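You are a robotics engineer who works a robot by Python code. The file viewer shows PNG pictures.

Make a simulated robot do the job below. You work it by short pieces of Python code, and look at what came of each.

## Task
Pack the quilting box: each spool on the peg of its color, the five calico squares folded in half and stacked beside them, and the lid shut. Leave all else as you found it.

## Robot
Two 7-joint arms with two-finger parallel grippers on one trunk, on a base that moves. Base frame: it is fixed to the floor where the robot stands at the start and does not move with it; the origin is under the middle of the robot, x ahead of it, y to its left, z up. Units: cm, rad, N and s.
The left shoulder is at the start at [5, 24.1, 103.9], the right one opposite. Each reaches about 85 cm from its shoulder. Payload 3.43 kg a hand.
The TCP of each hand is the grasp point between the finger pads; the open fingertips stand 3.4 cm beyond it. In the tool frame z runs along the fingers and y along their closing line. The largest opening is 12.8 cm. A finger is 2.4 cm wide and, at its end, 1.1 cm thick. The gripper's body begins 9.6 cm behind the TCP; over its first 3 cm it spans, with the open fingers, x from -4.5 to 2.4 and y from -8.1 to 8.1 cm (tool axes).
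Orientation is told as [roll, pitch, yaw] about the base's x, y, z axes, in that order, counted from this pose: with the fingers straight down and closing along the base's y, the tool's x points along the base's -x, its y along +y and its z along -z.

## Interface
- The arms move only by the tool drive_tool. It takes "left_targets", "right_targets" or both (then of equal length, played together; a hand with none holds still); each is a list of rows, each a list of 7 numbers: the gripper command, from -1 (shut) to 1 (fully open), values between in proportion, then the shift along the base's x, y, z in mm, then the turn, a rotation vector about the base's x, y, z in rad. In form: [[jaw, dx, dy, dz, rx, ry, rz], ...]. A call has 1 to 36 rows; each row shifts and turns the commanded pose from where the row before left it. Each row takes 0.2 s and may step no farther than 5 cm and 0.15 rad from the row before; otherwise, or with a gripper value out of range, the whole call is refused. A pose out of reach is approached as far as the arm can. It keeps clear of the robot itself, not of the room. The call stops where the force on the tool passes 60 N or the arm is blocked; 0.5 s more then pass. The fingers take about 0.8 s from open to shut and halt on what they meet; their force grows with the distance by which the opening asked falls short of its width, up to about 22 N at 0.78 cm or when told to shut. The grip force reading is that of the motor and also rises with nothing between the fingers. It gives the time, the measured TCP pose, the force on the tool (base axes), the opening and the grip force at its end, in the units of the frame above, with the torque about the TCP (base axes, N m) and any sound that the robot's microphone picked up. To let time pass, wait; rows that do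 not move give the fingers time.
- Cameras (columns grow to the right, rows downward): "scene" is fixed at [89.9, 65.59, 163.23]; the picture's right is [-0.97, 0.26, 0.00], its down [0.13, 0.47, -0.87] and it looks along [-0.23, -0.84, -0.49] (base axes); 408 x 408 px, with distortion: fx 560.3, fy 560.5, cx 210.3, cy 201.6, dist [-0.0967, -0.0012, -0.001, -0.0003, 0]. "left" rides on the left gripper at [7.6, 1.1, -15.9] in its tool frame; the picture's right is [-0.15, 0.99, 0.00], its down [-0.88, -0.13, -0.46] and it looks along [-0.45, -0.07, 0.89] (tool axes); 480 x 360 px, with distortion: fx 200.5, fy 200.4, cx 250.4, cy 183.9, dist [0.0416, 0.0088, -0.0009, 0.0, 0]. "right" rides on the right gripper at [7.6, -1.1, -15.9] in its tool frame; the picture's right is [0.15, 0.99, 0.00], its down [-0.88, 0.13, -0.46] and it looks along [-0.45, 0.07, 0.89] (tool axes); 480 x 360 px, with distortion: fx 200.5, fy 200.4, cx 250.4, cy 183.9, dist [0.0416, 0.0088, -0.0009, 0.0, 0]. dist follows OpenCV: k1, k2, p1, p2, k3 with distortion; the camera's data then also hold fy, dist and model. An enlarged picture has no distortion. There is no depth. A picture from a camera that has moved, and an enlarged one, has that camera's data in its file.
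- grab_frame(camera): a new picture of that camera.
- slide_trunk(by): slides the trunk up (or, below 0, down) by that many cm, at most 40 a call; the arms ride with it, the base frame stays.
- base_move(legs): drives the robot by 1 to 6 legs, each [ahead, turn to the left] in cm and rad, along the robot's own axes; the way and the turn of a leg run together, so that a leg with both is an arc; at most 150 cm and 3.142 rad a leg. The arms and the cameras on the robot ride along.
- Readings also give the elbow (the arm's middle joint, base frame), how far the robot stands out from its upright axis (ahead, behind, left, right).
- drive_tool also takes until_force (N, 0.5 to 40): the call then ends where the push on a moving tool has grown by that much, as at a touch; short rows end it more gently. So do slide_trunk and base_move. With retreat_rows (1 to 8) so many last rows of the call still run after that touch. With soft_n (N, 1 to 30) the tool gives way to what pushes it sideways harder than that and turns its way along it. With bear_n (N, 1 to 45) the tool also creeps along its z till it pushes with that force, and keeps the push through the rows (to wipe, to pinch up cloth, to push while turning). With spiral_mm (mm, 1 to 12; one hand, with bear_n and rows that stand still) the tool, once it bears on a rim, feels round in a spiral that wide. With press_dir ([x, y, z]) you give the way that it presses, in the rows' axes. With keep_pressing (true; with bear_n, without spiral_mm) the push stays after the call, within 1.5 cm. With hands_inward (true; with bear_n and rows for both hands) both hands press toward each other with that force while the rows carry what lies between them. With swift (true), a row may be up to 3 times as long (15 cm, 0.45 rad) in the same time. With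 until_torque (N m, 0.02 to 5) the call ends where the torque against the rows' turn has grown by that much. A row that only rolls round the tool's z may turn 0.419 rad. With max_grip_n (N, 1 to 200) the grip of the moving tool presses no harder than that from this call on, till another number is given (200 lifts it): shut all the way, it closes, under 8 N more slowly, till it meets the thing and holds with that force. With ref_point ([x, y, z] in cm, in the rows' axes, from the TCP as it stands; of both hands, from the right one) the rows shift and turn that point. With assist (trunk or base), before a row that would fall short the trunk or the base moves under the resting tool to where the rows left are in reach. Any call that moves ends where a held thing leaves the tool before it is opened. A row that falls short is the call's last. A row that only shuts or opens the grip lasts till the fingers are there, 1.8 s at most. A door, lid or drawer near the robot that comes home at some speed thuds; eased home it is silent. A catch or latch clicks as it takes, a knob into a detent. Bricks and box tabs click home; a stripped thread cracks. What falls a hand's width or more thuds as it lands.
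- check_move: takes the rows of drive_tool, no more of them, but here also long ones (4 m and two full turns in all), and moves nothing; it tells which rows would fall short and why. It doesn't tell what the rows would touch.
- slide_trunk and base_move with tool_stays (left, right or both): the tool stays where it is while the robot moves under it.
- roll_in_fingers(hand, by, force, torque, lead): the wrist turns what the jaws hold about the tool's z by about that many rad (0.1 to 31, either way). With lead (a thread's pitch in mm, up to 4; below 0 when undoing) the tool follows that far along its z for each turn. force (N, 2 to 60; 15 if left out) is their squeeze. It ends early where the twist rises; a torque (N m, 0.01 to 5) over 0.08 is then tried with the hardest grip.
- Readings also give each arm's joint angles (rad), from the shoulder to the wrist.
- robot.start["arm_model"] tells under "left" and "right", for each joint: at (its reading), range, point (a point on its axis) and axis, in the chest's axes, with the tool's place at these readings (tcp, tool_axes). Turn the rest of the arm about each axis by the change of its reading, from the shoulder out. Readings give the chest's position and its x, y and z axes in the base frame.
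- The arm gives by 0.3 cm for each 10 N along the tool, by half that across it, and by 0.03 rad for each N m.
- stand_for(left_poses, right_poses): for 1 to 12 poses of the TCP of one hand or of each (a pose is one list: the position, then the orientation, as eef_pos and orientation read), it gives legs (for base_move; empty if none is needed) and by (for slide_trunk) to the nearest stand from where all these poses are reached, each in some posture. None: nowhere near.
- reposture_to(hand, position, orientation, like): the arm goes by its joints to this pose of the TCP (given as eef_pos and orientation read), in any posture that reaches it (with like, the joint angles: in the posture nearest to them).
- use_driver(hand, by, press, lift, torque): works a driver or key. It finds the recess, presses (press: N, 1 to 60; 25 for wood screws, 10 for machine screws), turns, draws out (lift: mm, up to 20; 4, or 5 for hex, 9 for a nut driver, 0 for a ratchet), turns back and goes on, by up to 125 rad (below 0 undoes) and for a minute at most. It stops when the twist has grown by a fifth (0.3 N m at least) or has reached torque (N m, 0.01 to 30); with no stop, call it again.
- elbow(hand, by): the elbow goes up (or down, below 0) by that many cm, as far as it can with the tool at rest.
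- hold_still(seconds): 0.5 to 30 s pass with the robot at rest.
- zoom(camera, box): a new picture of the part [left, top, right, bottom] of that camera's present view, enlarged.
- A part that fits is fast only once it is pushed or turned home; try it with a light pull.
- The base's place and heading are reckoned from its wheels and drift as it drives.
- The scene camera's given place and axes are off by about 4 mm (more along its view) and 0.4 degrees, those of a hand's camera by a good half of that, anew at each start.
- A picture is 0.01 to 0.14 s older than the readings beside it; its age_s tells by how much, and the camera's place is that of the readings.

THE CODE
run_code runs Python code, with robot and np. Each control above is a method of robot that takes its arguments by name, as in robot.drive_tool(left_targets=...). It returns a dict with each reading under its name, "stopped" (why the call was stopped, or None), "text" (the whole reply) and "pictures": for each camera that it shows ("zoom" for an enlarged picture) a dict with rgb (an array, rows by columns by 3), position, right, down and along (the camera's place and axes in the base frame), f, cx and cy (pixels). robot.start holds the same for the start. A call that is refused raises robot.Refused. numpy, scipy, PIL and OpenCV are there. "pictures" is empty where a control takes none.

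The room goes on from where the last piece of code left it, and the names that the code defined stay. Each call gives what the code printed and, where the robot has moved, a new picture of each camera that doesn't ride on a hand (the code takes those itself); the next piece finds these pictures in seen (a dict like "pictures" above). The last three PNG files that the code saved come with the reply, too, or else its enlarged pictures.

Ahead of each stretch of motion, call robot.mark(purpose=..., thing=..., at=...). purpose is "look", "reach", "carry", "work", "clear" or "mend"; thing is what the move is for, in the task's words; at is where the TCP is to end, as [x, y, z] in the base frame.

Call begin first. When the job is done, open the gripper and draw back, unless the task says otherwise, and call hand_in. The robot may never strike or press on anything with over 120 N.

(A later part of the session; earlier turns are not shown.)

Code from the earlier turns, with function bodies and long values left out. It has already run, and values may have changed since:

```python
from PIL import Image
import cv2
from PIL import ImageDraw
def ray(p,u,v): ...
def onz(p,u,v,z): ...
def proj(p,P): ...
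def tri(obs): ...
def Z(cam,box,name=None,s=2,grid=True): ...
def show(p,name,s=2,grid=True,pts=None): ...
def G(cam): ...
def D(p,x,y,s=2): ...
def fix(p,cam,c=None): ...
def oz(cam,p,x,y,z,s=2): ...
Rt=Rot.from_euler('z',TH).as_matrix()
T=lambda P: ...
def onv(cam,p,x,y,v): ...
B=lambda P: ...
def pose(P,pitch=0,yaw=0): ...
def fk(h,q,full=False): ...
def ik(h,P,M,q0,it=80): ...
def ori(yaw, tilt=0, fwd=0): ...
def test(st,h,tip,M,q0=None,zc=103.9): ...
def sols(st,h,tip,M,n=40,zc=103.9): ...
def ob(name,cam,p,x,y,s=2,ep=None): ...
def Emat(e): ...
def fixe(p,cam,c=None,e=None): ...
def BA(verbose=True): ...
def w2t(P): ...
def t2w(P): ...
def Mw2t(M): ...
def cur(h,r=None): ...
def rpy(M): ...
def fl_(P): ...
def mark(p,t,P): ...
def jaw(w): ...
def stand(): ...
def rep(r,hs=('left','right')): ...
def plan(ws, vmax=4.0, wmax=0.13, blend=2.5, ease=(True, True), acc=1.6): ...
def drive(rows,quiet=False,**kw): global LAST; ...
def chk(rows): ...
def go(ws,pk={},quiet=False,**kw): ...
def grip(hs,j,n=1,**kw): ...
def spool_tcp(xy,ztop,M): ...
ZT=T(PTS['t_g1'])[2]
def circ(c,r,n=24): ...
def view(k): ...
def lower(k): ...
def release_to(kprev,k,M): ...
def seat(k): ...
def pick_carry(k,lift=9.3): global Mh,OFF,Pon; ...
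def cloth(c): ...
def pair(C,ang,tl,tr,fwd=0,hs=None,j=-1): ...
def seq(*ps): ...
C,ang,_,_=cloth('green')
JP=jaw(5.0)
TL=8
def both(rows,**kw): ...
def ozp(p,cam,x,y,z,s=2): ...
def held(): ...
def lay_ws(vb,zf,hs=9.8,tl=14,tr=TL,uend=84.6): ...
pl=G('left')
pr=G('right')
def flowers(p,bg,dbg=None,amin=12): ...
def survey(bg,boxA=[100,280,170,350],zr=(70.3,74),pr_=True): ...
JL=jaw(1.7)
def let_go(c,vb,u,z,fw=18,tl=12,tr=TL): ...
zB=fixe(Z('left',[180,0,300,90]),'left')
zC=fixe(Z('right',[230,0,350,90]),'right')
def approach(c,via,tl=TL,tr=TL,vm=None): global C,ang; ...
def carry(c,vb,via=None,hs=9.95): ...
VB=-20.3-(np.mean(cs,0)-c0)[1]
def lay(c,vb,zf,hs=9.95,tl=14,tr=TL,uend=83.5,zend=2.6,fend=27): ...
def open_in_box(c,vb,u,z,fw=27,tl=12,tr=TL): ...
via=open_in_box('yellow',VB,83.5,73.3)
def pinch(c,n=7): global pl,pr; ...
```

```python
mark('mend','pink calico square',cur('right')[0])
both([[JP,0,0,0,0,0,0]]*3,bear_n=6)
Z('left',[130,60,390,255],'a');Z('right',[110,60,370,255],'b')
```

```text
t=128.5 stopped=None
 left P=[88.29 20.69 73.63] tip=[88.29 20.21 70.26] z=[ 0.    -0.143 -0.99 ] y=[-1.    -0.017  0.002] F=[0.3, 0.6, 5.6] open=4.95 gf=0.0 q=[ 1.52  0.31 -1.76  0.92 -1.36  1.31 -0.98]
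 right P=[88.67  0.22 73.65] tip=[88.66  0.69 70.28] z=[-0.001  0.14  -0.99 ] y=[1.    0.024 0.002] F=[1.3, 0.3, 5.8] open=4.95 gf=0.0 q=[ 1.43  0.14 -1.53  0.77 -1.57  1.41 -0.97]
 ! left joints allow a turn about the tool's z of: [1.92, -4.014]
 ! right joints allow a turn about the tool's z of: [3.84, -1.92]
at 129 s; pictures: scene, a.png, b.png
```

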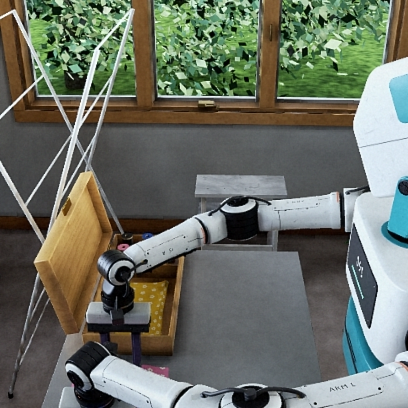

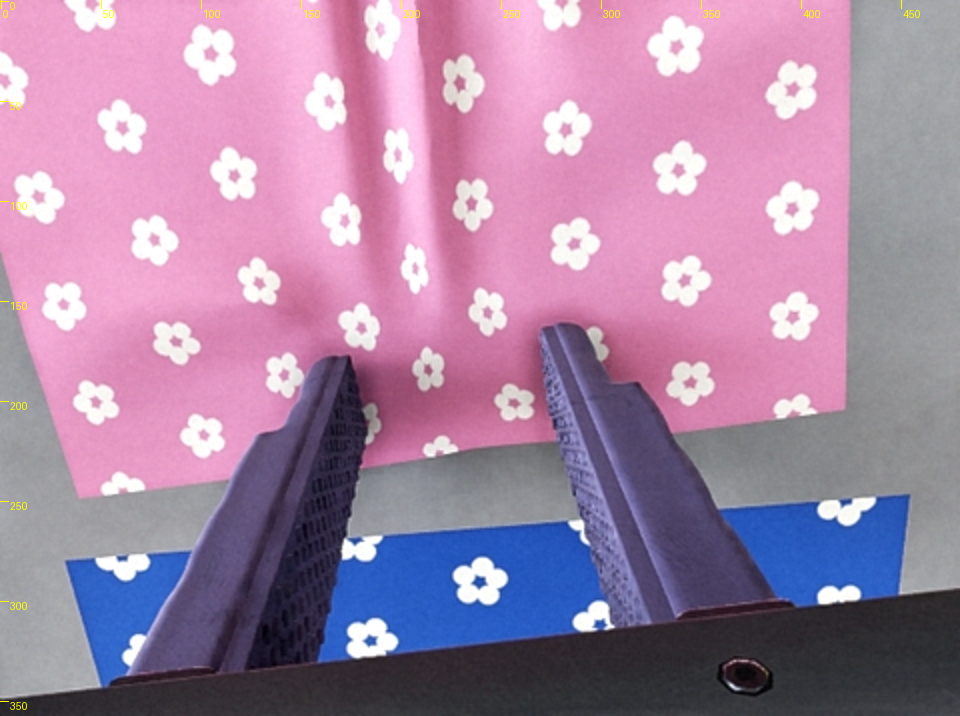

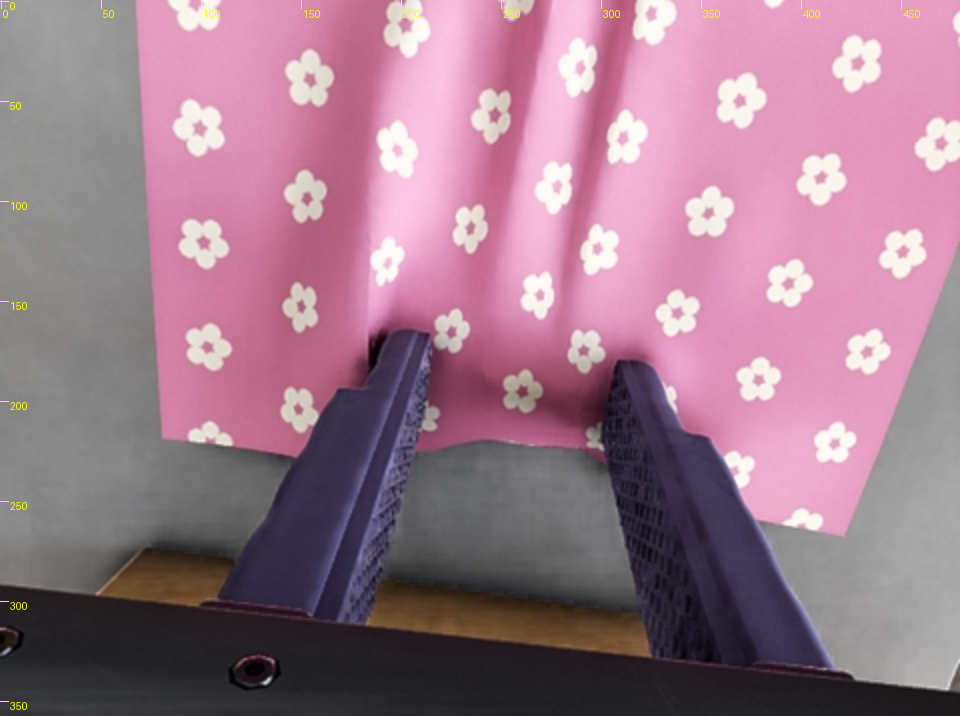

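```python
JP=jaw(3.5)
both([[jaw(5),0,0,5,0,0,0],[jaw(5),0,0,3,0,0,0],[JP,0,0,0,0,0,0],[JP,0,0,-4,0,0,0]],quiet=True)
pinch('pink')
```

```text
t=133.3 stopped=None
 left P=[88.35 20.74 73.63] tip=[88.35 20.26 70.26] z=[ 0.001 -0.141 -0.99 ] y=[-1.    -0.018  0.002] F=[1.8, 1.3, 5.8] open=0.18 gf=21.9 q=[ 1.52  0.31 -1.75  0.91 -1.36  1.31 -0.98]
 right P=[88.59  0.25 73.65] tip=[88.59  0.71 70.28] z=[ 0.002  0.136 -0.991] y=[1.    0.023 0.005] F=[-0.7, -0.1, 8.4] open=0.18 gf=21.0 q=[ 1.43  0.14 -1.53  0.78 -1.57  1.4  -0.96]
 ! left joints allow a turn about the tool's z of: [1.92, -4.014]
 ! right joints allow a turn about the tool's z of: [3.84, -1.92]
at 133 s; pictures: scene, a.png, b.png
```

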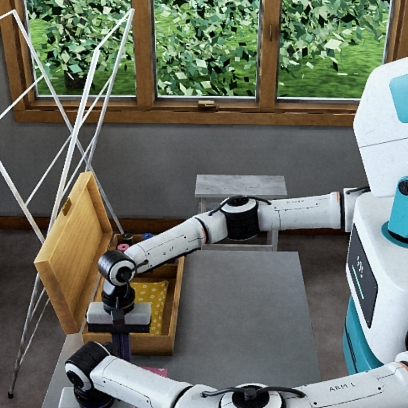

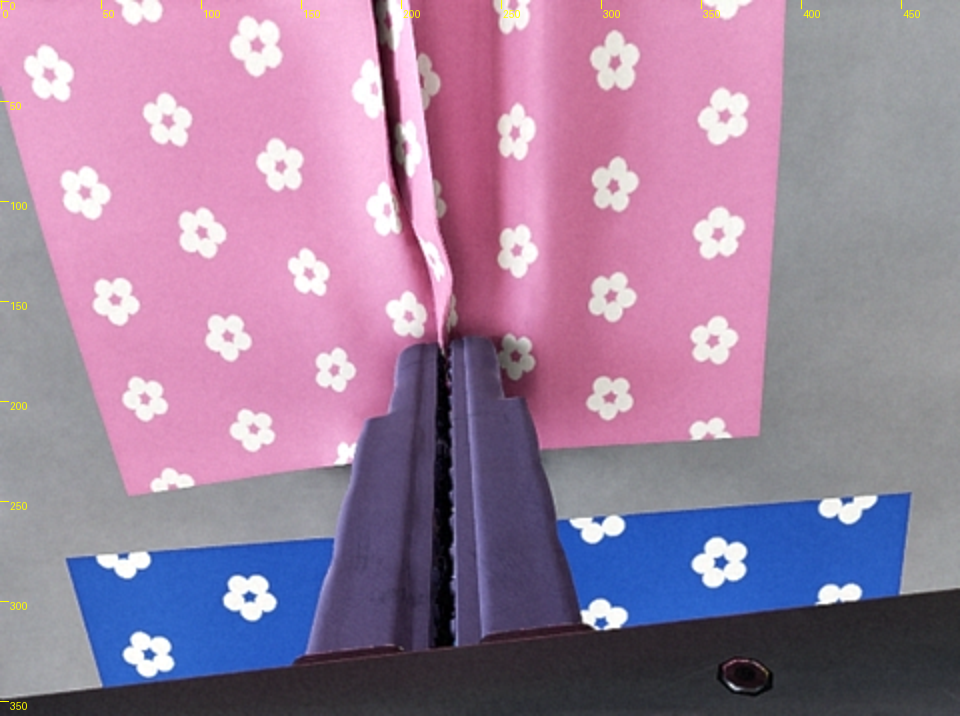

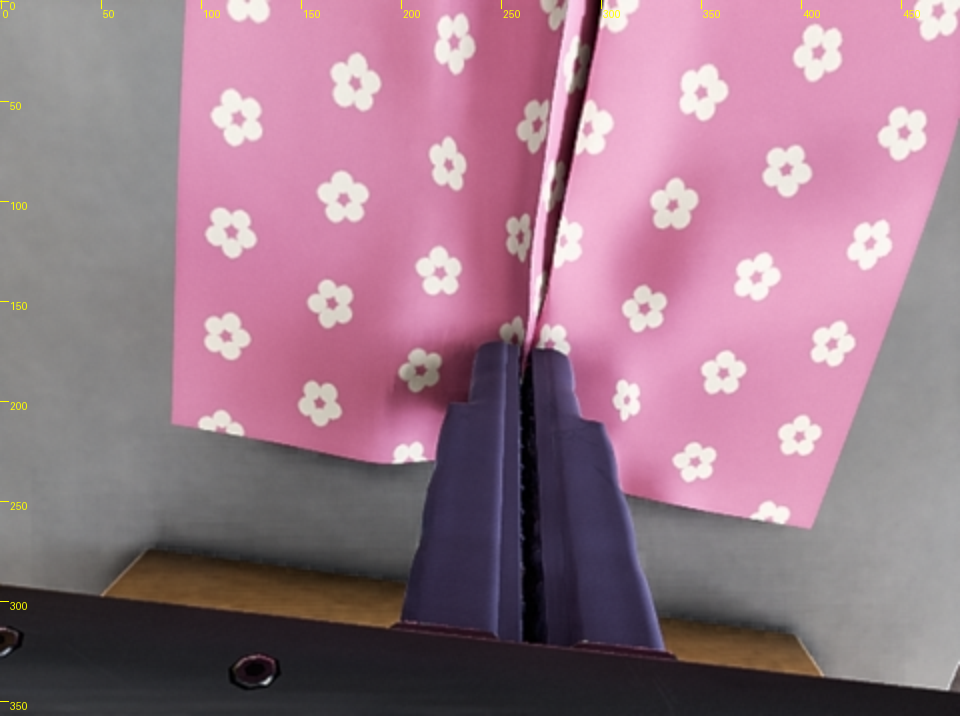

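```python
J2=jaw(2.0)
mark('mend','pink calico square',pair([73,10.5,70.2],ang,TL,TL)['right'][0])
go(seq(pair([88.46,10.5,70.45],ang,TL,TL,j=J2)),pk=dict(vmax=.12,ease=(False,False)),quiet=True)
go(seq(pair([88.46,10.5,74],ang,TL,TL,j=J2),pair([82.6,10.4,74],ang,TL,TL,j=J2),pair([82.2,10.4,70.5],ang,TL,TL,j=J2)),pk=dict(vmax=[1.6,2,1.6],blend=1.4))
Z('left',[130,60,390,255],'a');Z('right',[110,60,370,255],'b')
```

```text
t=137.7 stopped=None
 left P=[81.95 20.82 73.85] tip=[81.96 20.34 70.48] z=[ 0.001 -0.141 -0.99 ] y=[-1.    -0.018  0.002] F=[0.4, 1.0, 1.1] open=1.98 gf=0.0 q=[ 1.56  0.5  -1.78  1.35 -1.44  1.26 -0.74]
 right P=[82.46 -0.02 73.93] tip=[82.44  0.44 70.56] z=[-0.005  0.137 -0.99 ] y=[ 1.     0.022 -0.002] F=[-0.7, 0.8, 1.9] open=1.98 gf=0.0 q=[ 1.42  0.35 -1.54  1.24 -1.61  1.4  -0.7 ]
 ! left joints allow a turn about the tool's z of: [2.269, -4.014]
 ! right joints allow a turn about the tool's z of: [3.665, -2.269]
at 138 s; pictures: scene, a.png, b.png
```

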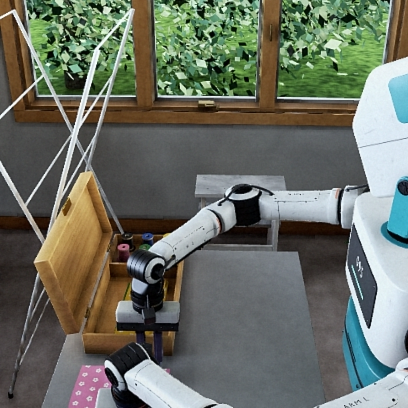

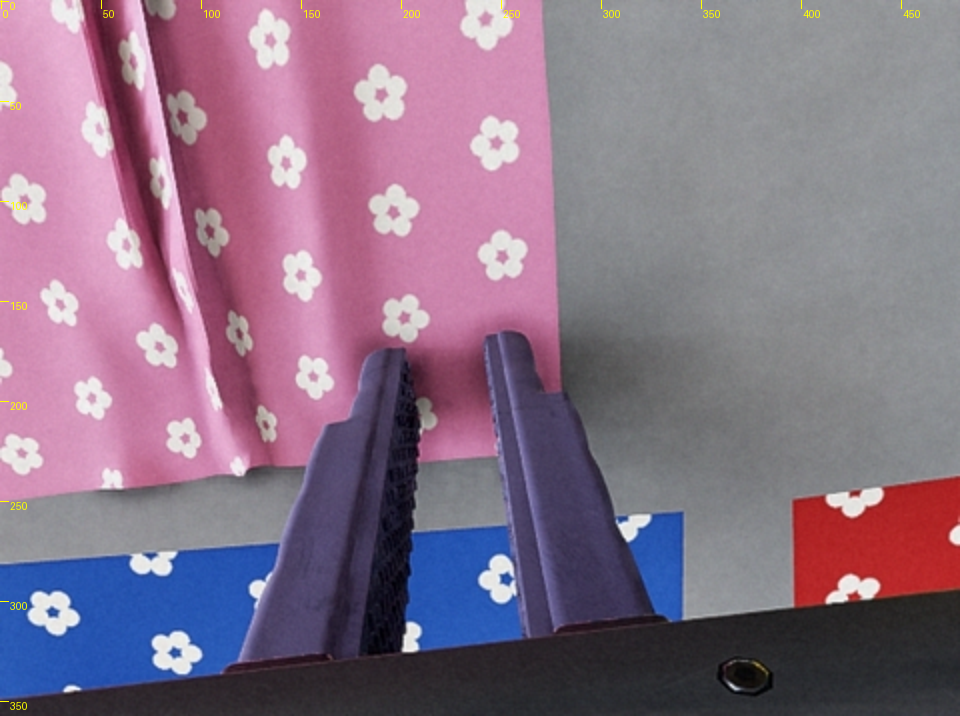

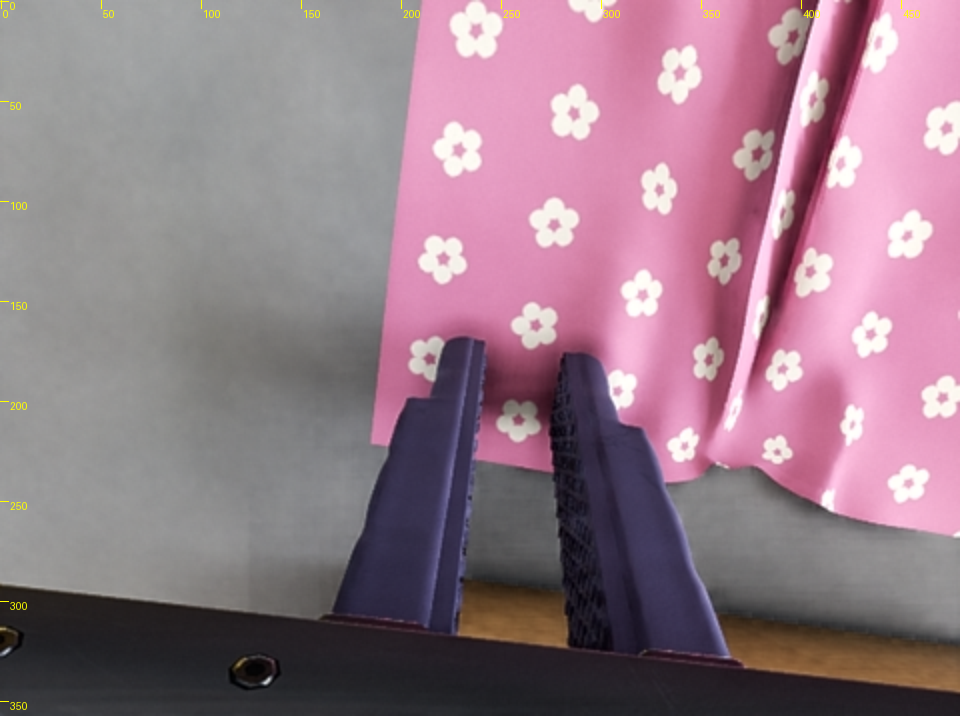

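```python
d=w2t([0,0,0])-w2t([1,0,0])
rows=[[J2,0,0,-1.5,0,0,0],[J2,0,0,0,0,0,0],[J2,0,0,0,0,0,0]]+[[J2,float(d[0]*s),float(d[1]*s),0,0,0,0] for s in (5,10,14,14,14,14,14,10,5)]
both(rows,bear_n=5)
pl=G('left');pr=G('right');show(pl,'a');show(pr,'b')
```

```text
t=140.6 stopped=None
 left P=[72.05 20.78 73.63] tip=[72.07 20.3  70.26] z=[ 0.006 -0.141 -0.99 ] y=[-1.    -0.019 -0.003] F=[2.9, 1.1, 3.3] open=1.95 gf=0.1 q=[ 1.58  0.7  -1.81  1.83 -1.56  1.21 -0.43]
 right P=[72.52  0.12 73.64] tip=[72.51  0.59 70.27] z=[-0.001  0.141 -0.99 ] y=[1.    0.02  0.002] F=[2.8, 0.2, 4.9] open=1.98 gf=0.1 q=[ 1.4   0.52 -1.57  1.73 -1.68  1.38 -0.38]
 ! left joints allow a turn about the tool's z of: [2.443, -3.316]
 ! right joints allow a turn about the tool's z of: [3.316, -2.618]
at 141 s; pictures: scene, a.png, b.png
```

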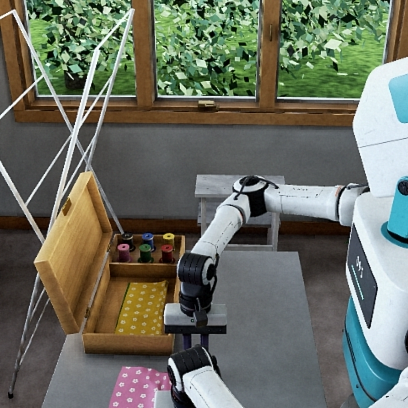

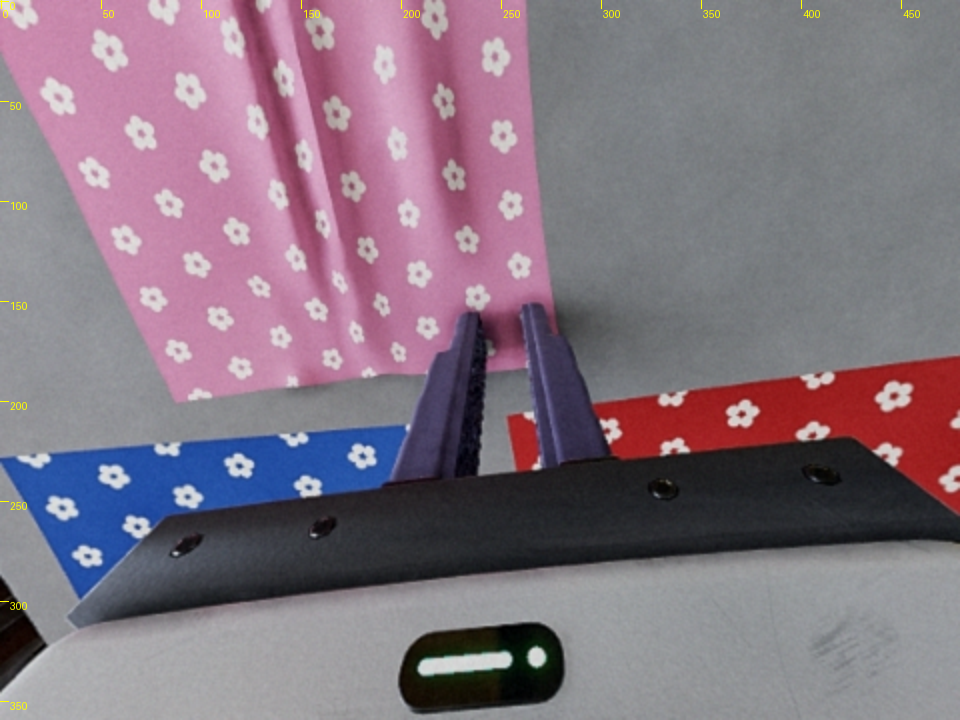

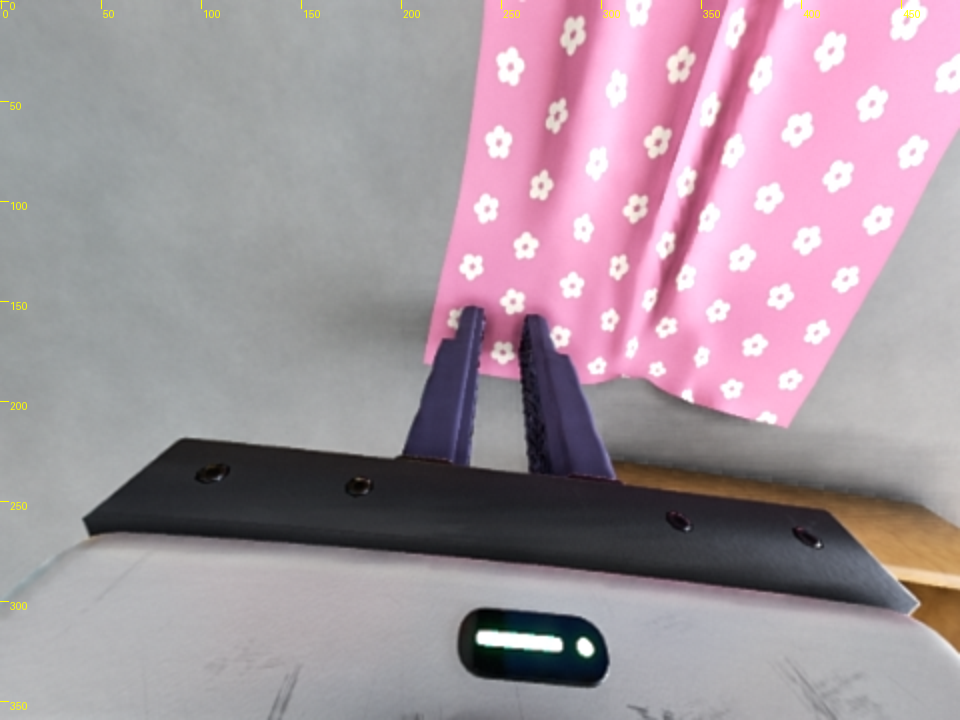

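```python
print('L corners',ozp(pl,'left',176,403,ZT),'R corners',ozp(pr,'right',424,363,ZT),ozp(pr,'right',787,427,ZT))
import matplotlib
zB=fixe(G('left'),'left');zC=fixe(G('right'),'right')
def ortho(p,u0,u1,v0,v1,z,s=24):
    us=np.arange(u1,u0,-1/s);vs=np.arange(v1,v0,-1/s)
    U,V=np.meshgrid(us,vs,indexing='ij');P=np.c_[U.ravel(),V.ravel(),np.full(U.size,z)]@Rt.T
    q=proj(p,P).astype(np.float32);return cv2.remap(p['rgb'],q[:,0].reshape(U.shape),q[:,1].reshape(U.shape),cv2.INTER_CUBIC)
def orthoshow(ims,u0,u1,v0,v1,name,s=24,split=None):
    im=ims[0].copy()
    if len(ims)>1: k=int((v1-split)*s);im[:,k:]=ims[1][:,k:]
    im=Image.fromarray(im);d=ImageDraw.Draw(im)
    for u in range(int(u0)+1,int(u1)):
        if u%2==0:d.line([(0,(u1-u)*s),(8,(u1-u)*s)],fill=(255,255,0));d.text((10,(u1-u)*s-5),str(u),fill=(255,255,0))
    for v in range(int(v0)+1,int(v1)):
        if v%2==0:d.line([((v1-v)*s,0),((v1-v)*s,8)],fill=(255,255,0));d.text(((v1-v)*s-5,10),str(v),fill=(255,255,0))
    im.save(name+'.png')
bx=(66,96,-6,27)
orthoshow([ortho(zB,*bx,ZT),ortho(zC,*bx,ZT)],*bx,'a',split=10.5)
Z('scene',[95,345,185,408],'b')
```

```text
L corners [90.428 22.269 70.2  ] R corners [68.632 -1.809 70.2  ] [89.315 -2.43  70.2  ]
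Traceback (most recent call last):
  File "code52", line 3, in <module>
    import matplotlib
ModuleNotFoundError: No module named 'matplotlib'
at 141 s; pictures: none, as the robot has not moved
```

```python
zB=fixe(G('left'),'left');zC=fixe(G('right'),'right')
def ortho(p,u0,u1,v0,v1,z,s=24):
    us=np.arange(u1,u0,-1/s);vs=np.arange(v1,v0,-1/s)
    U,V=np.meshgrid(us,vs,indexing='ij');P=np.c_[U.ravel(),V.ravel(),np.full(U.size,z)]@Rt.T
    q=proj(p,P).astype(np.float32);return cv2.remap(p['rgb'],q[:,0].reshape(U.shape),q[:,1].reshape(U.shape),cv2.INTER_CUBIC)
def orthoshow(ims,u0,u1,v0,v1,name,s=24,split=None):
    im=ims[0].copy()
    if len(ims)>1: k=int((v1-split)*s);im[:,k:]=ims[1][:,k:]
    im=Image.fromarray(im);d=ImageDraw.Draw(im)
    for u in range(int(u0)+1,int(u1)):
        if u%2==0:d.line([(0,(u1-u)*s),(8,(u1-u)*s)],fill=(255,255,0));d.text((10,(u1-u)*s-5),str(u),fill=(255,255,0))
    for v in range(int(v0)+1,int(v1)):
        if v%2==0:d.line([((v1-v)*s,0),((v1-v)*s,8)],fill=(255,255,0));d.text(((v1-v)*s-5,10),str(v),fill=(255,255,0))
    im.save(name+'.png')
bx=(66,96,-6,27)
orthoshow([ortho(zB,*bx,ZT),ortho(zC,*bx,ZT)],*bx,'a',split=10.5)
Z('scene',[95,345,185,408],'b');Z('right',[240,100,400,220],'c')
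```

```text
at 141 s; pictures: a.png, b.png, c.png
```

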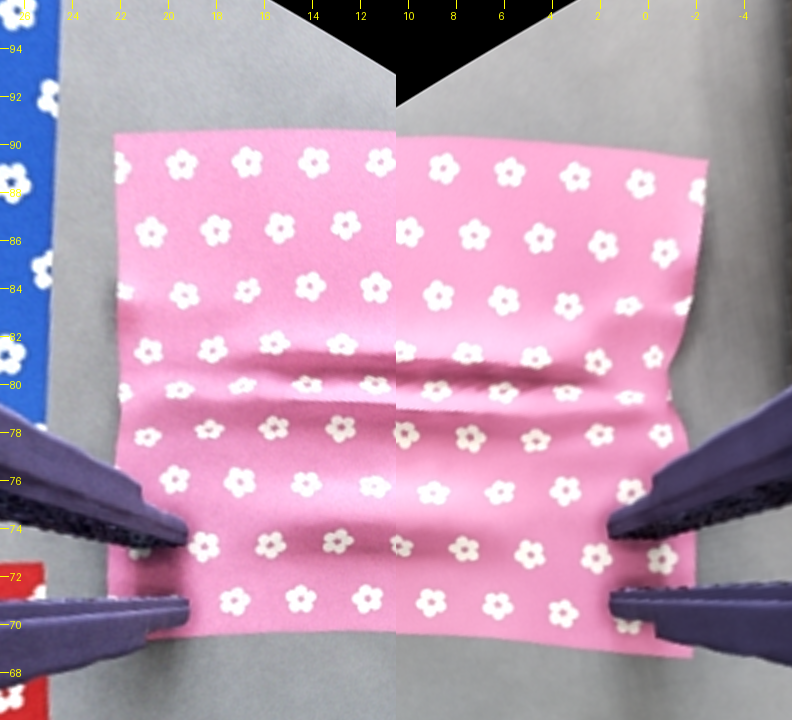

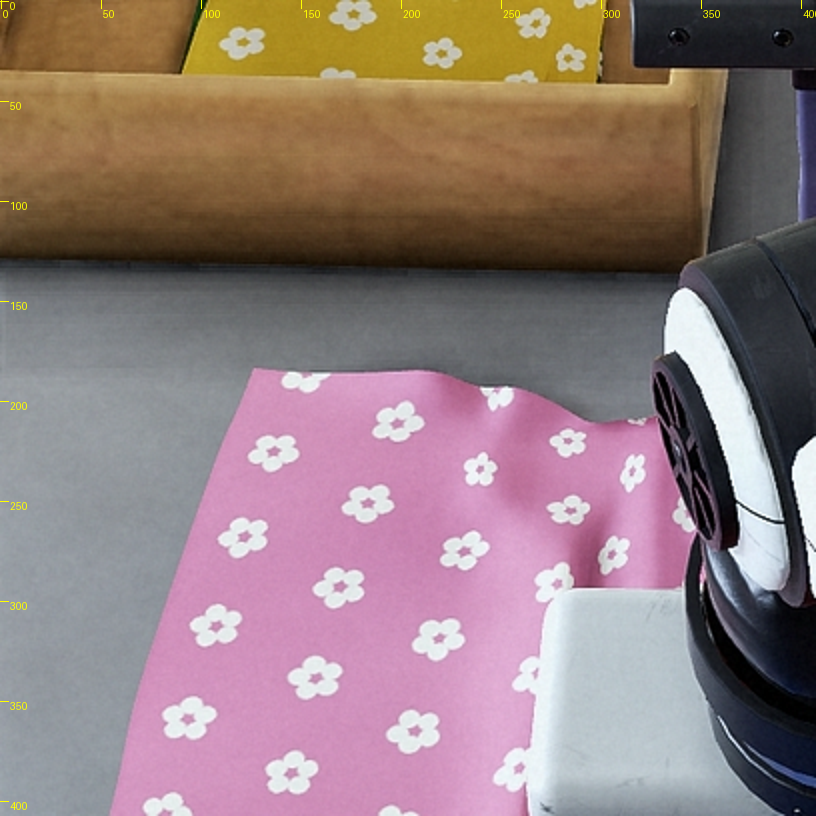

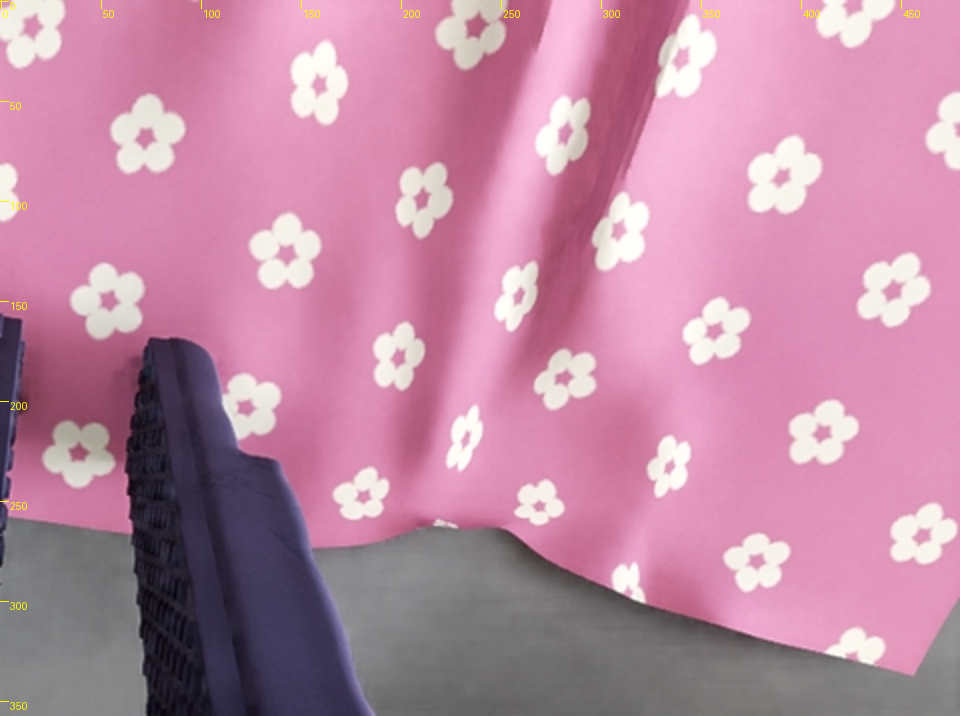

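```python
J9=jaw(9.0)
mark('mend','pink calico square',pair([79.8,10.4,70.2],0,TL,TL)['right'][0])
go(seq(pair([72.5,10.4,73],ang,TL,TL,hs=9.8,j=J2),pair([79.3,10.4,73.5],-.6,TL,TL,hs=9.6,j=J9),pair([79.75,10.4,70.55],-.8,TL,TL,hs=9.6,j=J9)),pk=dict(vmax=[1.6,1.8,1.4],blend=1.4),quiet=True)
both([[J9,0,0,-2,0,0,0]]+[[J9,0,0,0,0,0,0]]*3+[[jaw(w),0,0,0,0,0,0] for w in (10.3,11.6,12.8)],bear_n=5)
zB=fixe(G('left'),'left');zC=fixe(G('right'),'right')
orthoshow([ortho(zB,*bx,ZT),ortho(zC,*bx,ZT)],*bx,'a',split=10.5)
```

```text
t=145.9 stopped=None
 left P=[79.79 20.48 73.64] tip=[79.79 20.   70.27] z=[-0.002 -0.14  -0.99 ] y=[-1.     0.013  0.   ] F=[0.2, 1.6, 4.0] open=12.78 gf=0.0 q=[ 1.55  0.55 -1.76  1.46 -1.48  1.26 -0.7 ]
 right P=[79.45  0.26 73.64] tip=[79.46  0.73 70.27] z=[ 0.002  0.138 -0.99 ] y=[ 1.    -0.014 -0.   ] F=[-1.4, 0.4, 6.0] open=12.78 gf=0.0 q=[ 1.4   0.4  -1.55  1.41 -1.64  1.39 -0.56]
 ! left joints allow a turn about the tool's z of: [2.269, -3.665]
 ! right joints allow a turn about the tool's z of: [3.491, -2.443]
at 146 s; pictures: scene, a.png
```

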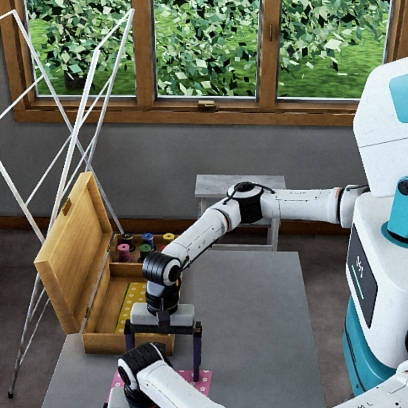

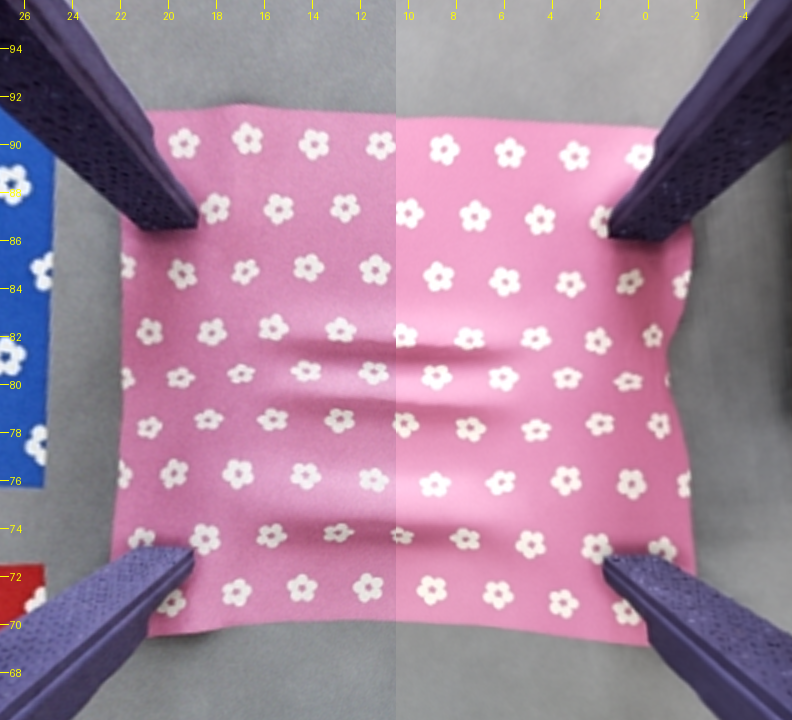

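```python
Z('left',[190,110,320,205],'a');Z('right',[185,110,315,205],'b')
```

```text
at 146 s; pictures: a.png, b.png
```

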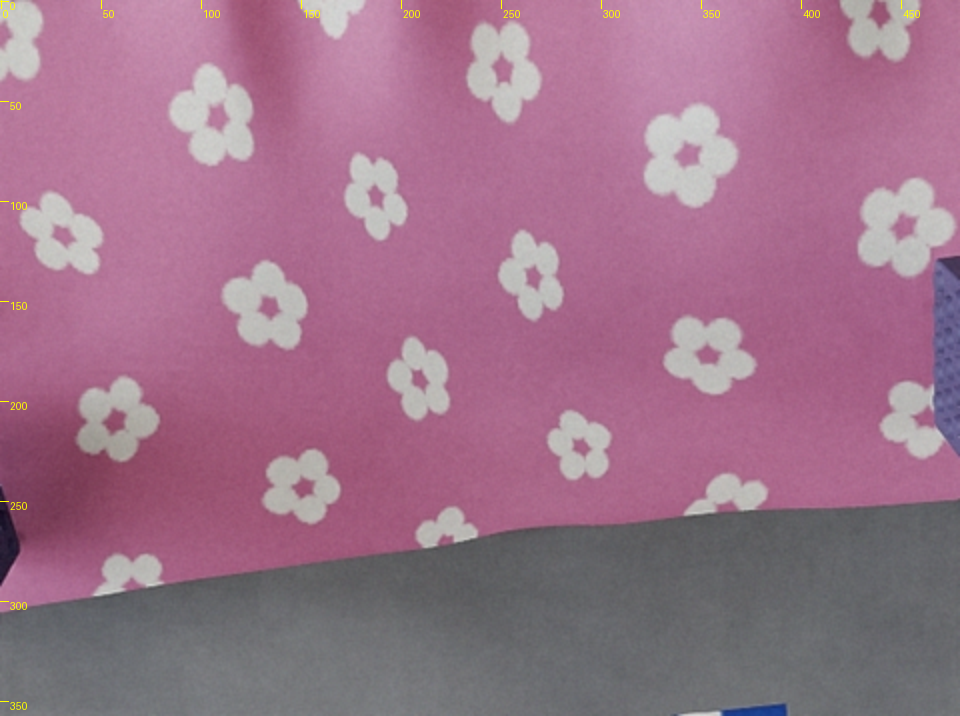

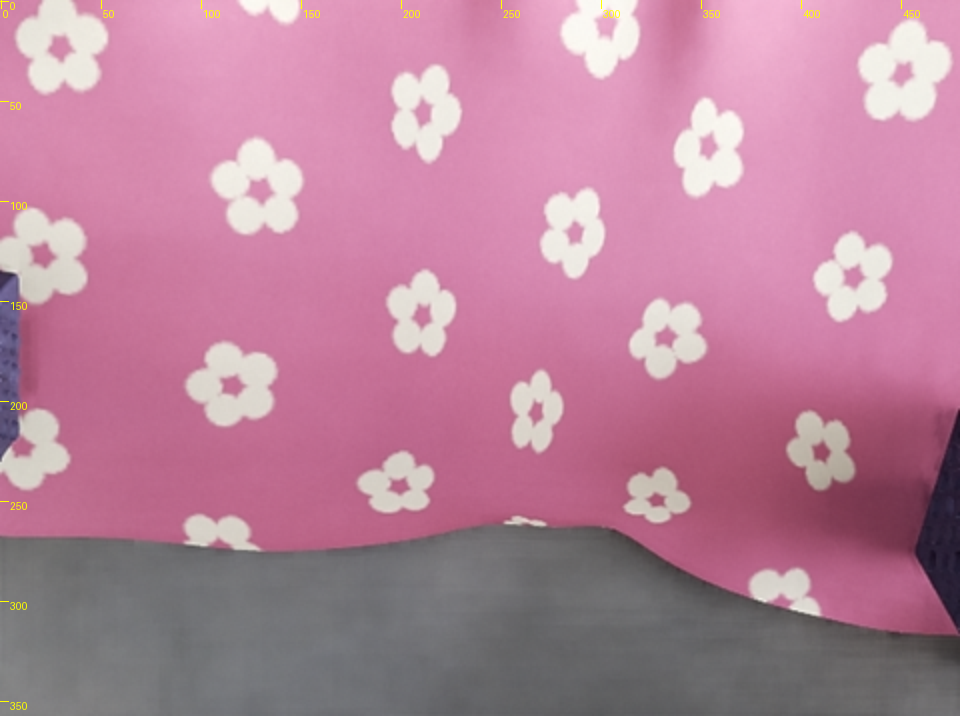

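```python
J8=jaw(9.0)
go(seq(pair([80.3,10.4,71.3],-.8,TL,TL,hs=9.6,j=1),pair([80.3,10.4,71.5],-.8,TL,TL,hs=9.6,j=J8),pair([80.3,10.4,70.55],-.8,TL,TL,hs=9.6,j=J8)),pk=dict(vmax=[.8,.1,.8],blend=.5,acc=1),quiet=True)
both([[J8,0,0,-3,0,0,0]]+[[J8,0,0,0,0,0,0]]*6+[[jaw(w),0,0,0,0,0,0] for w in (10.2,11.4,12.4)],bear_n=16)
zB=fixe(G('left'),'left');zC=fixe(G('right'),'right')
orthoshow([ortho(zB,*bx,ZT),ortho(zC,*bx,ZT)],*bx,'a',split=10.5)
```

```text
t=150.4 stopped=None
 left P=[80.62 20.25 73.62] tip=[80.61 19.79 70.25] z=[-0.002 -0.138 -0.99 ] y=[-1.     0.018  0.   ] F=[2.1, 3.3, 17.3] open=12.27 gf=0.1 q=[ 1.54  0.52 -1.75  1.4  -1.47  1.27 -0.73]
 right P=[80.37  0.47 73.64] tip=[80.38  0.96 70.27] z=[ 0.003  0.142 -0.99 ] y=[ 1.    -0.018  0.   ] F=[-1.3, -0.9, 14.5] open=12.27 gf=0.0 q=[ 1.4   0.38 -1.54  1.35 -1.64  1.39 -0.59]
 ! left joints allow a turn about the tool's z of: [2.269, -3.665]
 ! right joints allow a turn about the tool's z of: [3.665, -2.269]
at 150 s; pictures: scene, a.png
```

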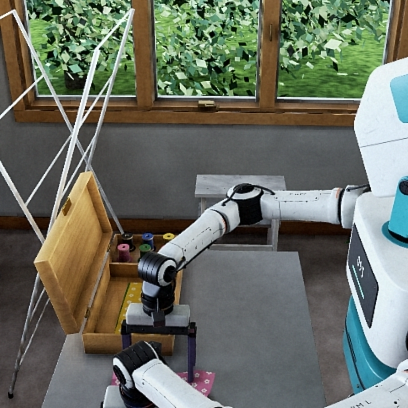

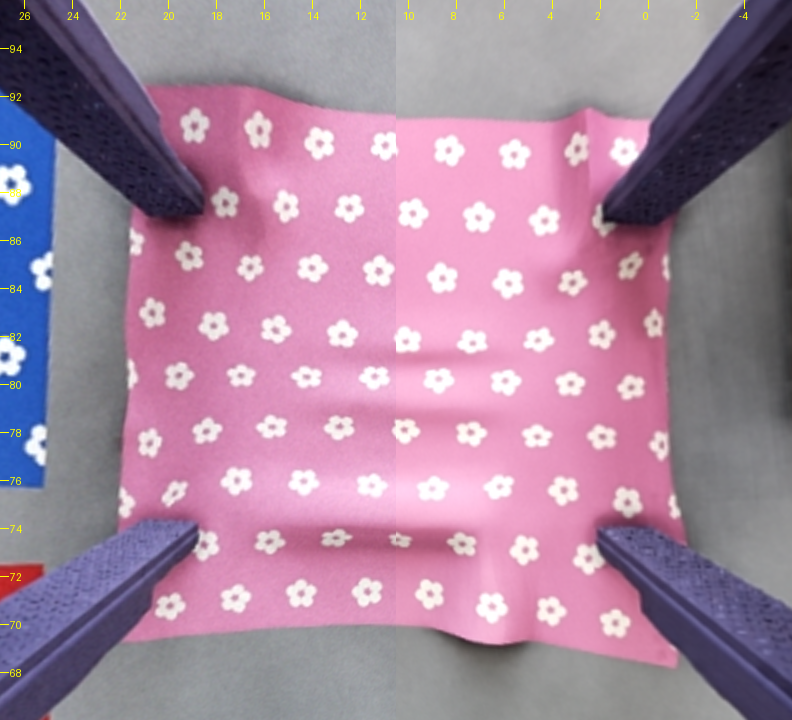

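```python
JP=jaw(3.2);ang=-1.2;C=np.array([80.1,10.35,70.2])
mark('reach','pink calico square',pair(C,ang,9,9,hs=9.1)['right'][0])
go(seq(pair(C+[0,0,1.6],ang,9,9,hs=9.4,j=jaw(12.3)),pair(C+[0,0,1.9],ang,9,9,hs=9.1,j=JP),pair(C+[0,0,.6],ang,9,9,hs=9.1,j=JP)),pk=dict(vmax=[.9,.12,.7],blend=.5,acc=1))
zB=fixe(G('left'),'left');zC=fixe(G('right'),'right')
orthoshow([ortho(zB,*bx,ZT),ortho(zC,*bx,ZT)],*bx,'a',split=10.5)
```

```text
t=152.8 stopped=None
 left P=[80.21 20.09 73.65] tip=[80.18 19.55 70.29] z=[-0.008 -0.16  -0.987] y=[-1.     0.02   0.005] F=[0.4, 0.0, 5.7] open=3.18 gf=0.4 q=[ 1.53  0.54 -1.74  1.43 -1.47  1.26 -0.72]
 right P=[79.72  0.72 73.66] tip=[79.73  1.24 70.3 ] z=[ 0.     0.154 -0.988] y=[ 1.    -0.016 -0.002] F=[-1.9, -0.4, 4.1] open=3.24 gf=0.7 q=[ 1.4   0.4  -1.54  1.39 -1.64  1.38 -0.57]
 ! left joints allow a turn about the tool's z of: [2.269, -3.665]
 ! right joints allow a turn about the tool's z of: [3.491, -2.443]
at 153 s; pictures: scene, a.png
```

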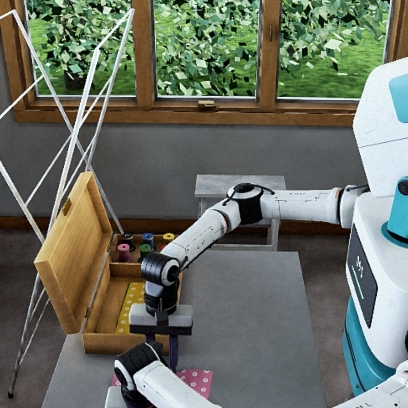

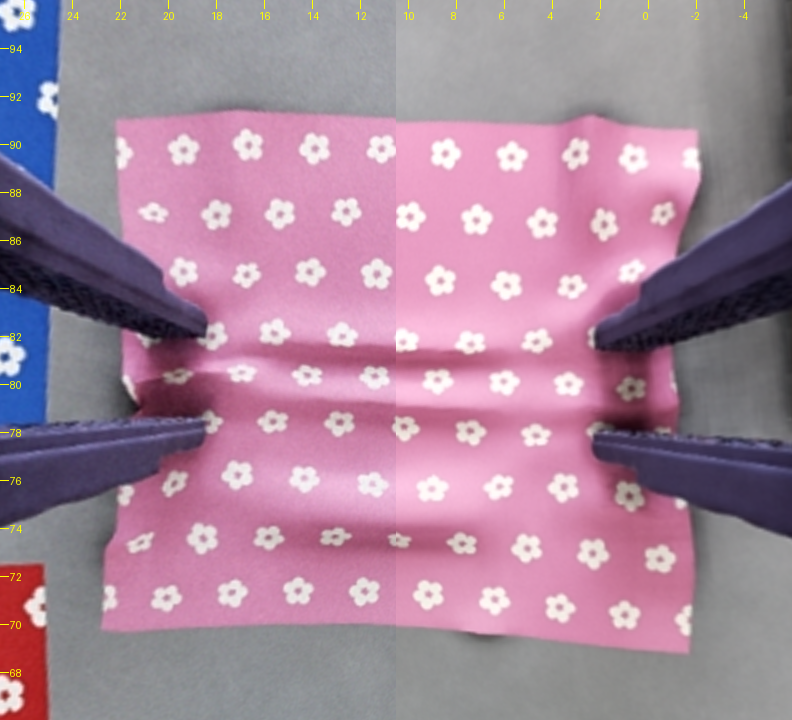

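```python
mark('work','pink calico square',cur('right')[0])
both([[JP,0,0,0,0,0,0]]+[[-1,0,0,0,0,0,0]]*2,bear_n=6)
zB=fixe(G('left'),'left');zC=fixe(G('right'),'right')
orthoshow([ortho(zB,*bx,ZT),ortho(zC,*bx,ZT)],*bx,'a',split=10.5)
pl=Z('left',[130,60,390,255],'b');pr=Z('right',[110,60,370,255],'c')
```

```text
t=158.5 stopped=None
 left P=[80.18 20.04 73.65] tip=[80.16 19.5  70.29] z=[-0.005 -0.158 -0.987] y=[-1.     0.02   0.002] F=[-0.2, 1.5, 4.2] open=0.18 gf=22.0 q=[ 1.53  0.54 -1.74  1.43 -1.47  1.26 -0.72]
 right P=[79.76  0.75 73.65] tip=[79.75  1.27 70.29] z=[-0.002  0.154 -0.988] y=[ 1.    -0.017 -0.005] F=[-1.6, -0.1, 7.2] open=0.21 gf=3.9 q=[ 1.4   0.39 -1.53  1.38 -1.63  1.38 -0.57]
 ! left joints allow a turn about the tool's z of: [2.269, -3.665]
 ! right joints allow a turn about the tool's z of: [3.491, -2.443]
at 159 s; pictures: scene, a.png, b.png, c.png
```

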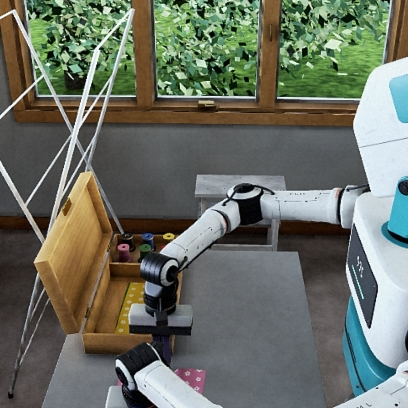

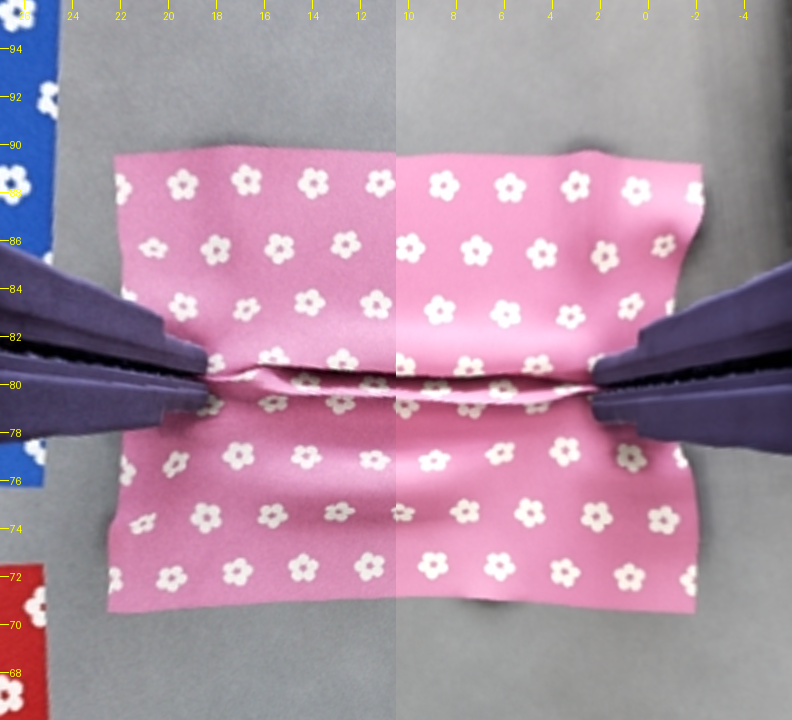

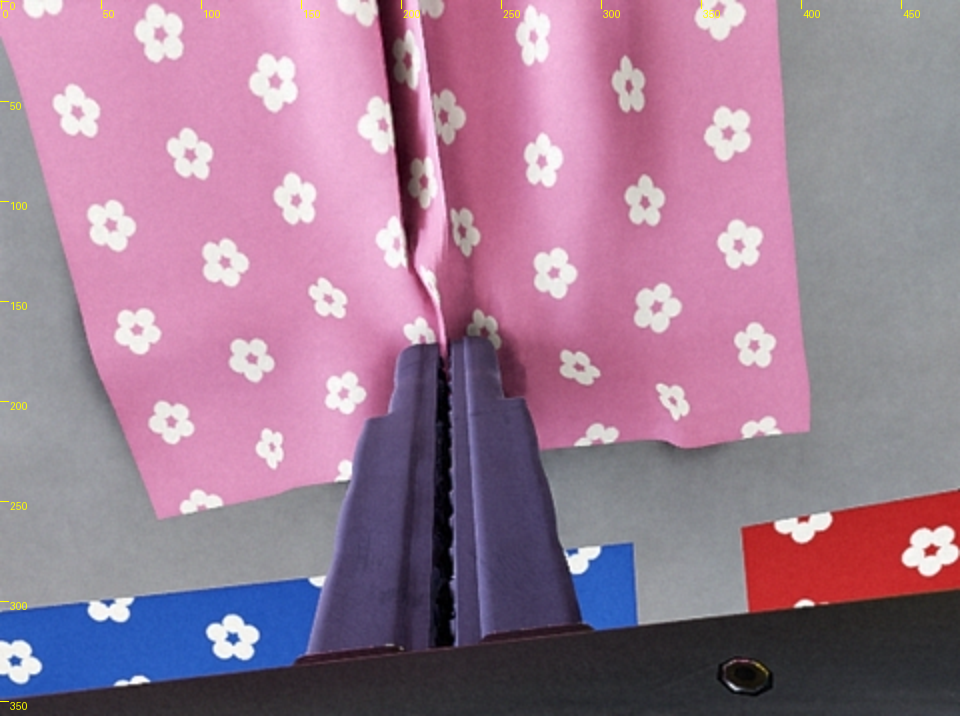

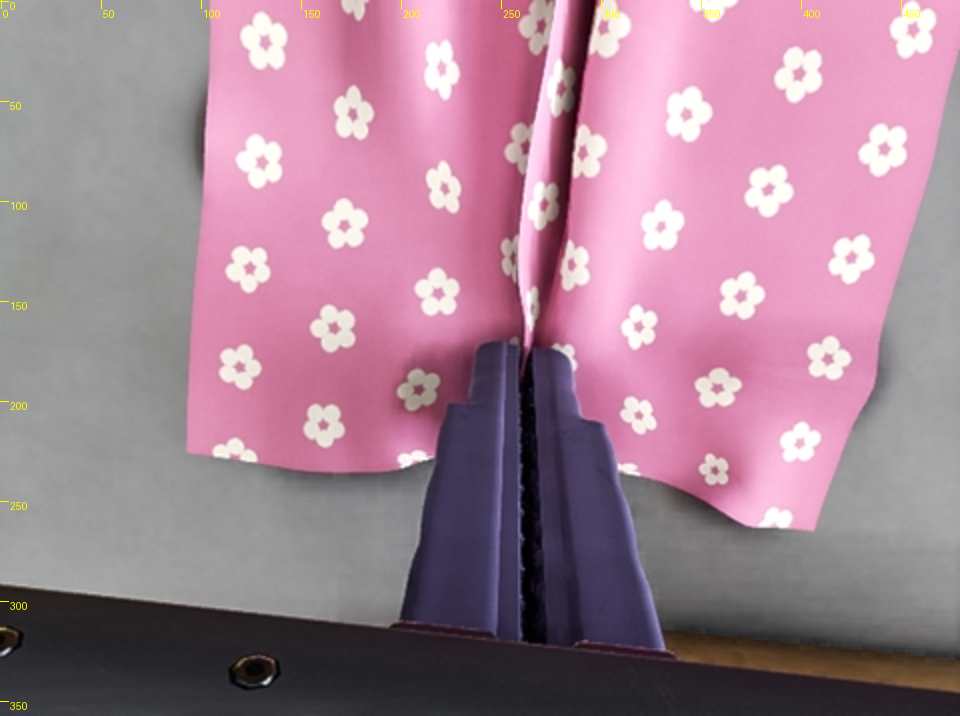

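```python
def carry(c,vb,via=None,hs=9.95,tl0=TL,tr0=TL,zc=88.5,hs0=None):
    c0,_=held()
    mid=via or [pair([(c0[0]+92)/2-3,(c0[1]+vb)/2+2,89.8],ang/2,10,TL,14,hs)]
    ws=seq(pair([c0[0],c0[1],83],ang,tl0,tr0,0,hs0 or hs),*mid,pair([93,vb,zc],0,14,TL,39,hs))
    mark('carry',c+' calico square',ws['right'][-1][0])
    go(ws,pk=dict(vmax=[2.2]+[3.2]*(len(mid)+1),blend=2.5,acc=3))
    show(G('left'),'a');show(G('right'),'b');Z('scene',[70,230,190,365],'c')
VB=-20.0
carry('pink',VB,via=[pair([82,7,89.5],0,10,9,10,9.4)],hs=9.4,tl0=9,tr0=9,hs0=9.3)
```

```text
t=163.1 stopped=None
 left P=[90.9  -9.77 91.07] tip=[ 92.98 -10.57  88.5 ] z=[ 0.61  -0.236 -0.756] y=[-0.778 -0.001 -0.628] F=[0.8, 4.4, -0.5] open=0.18 gf=21.9 q=[ 1.76 -0.24 -1.71  0.91 -1.86  1.05 -0.37]
 right P=[ 90.85 -29.96  91.05] tip=[ 92.95 -29.48  88.42] z=[ 0.618  0.142 -0.773] y=[0.781 0.001 0.624] F=[0.7, 3.2, -1.1] open=0.21 gf=3.8 q=[ 1.52  1.1  -1.34  1.53 -1.74  1.09 -1.18]
 ! left joints allow a turn about the tool's z of: [2.618, -3.491]
 ! right joints allow a turn about the tool's z of: [4.189, -1.745]
at 164 s; pictures: scene, a.png, b.png, c.png
```

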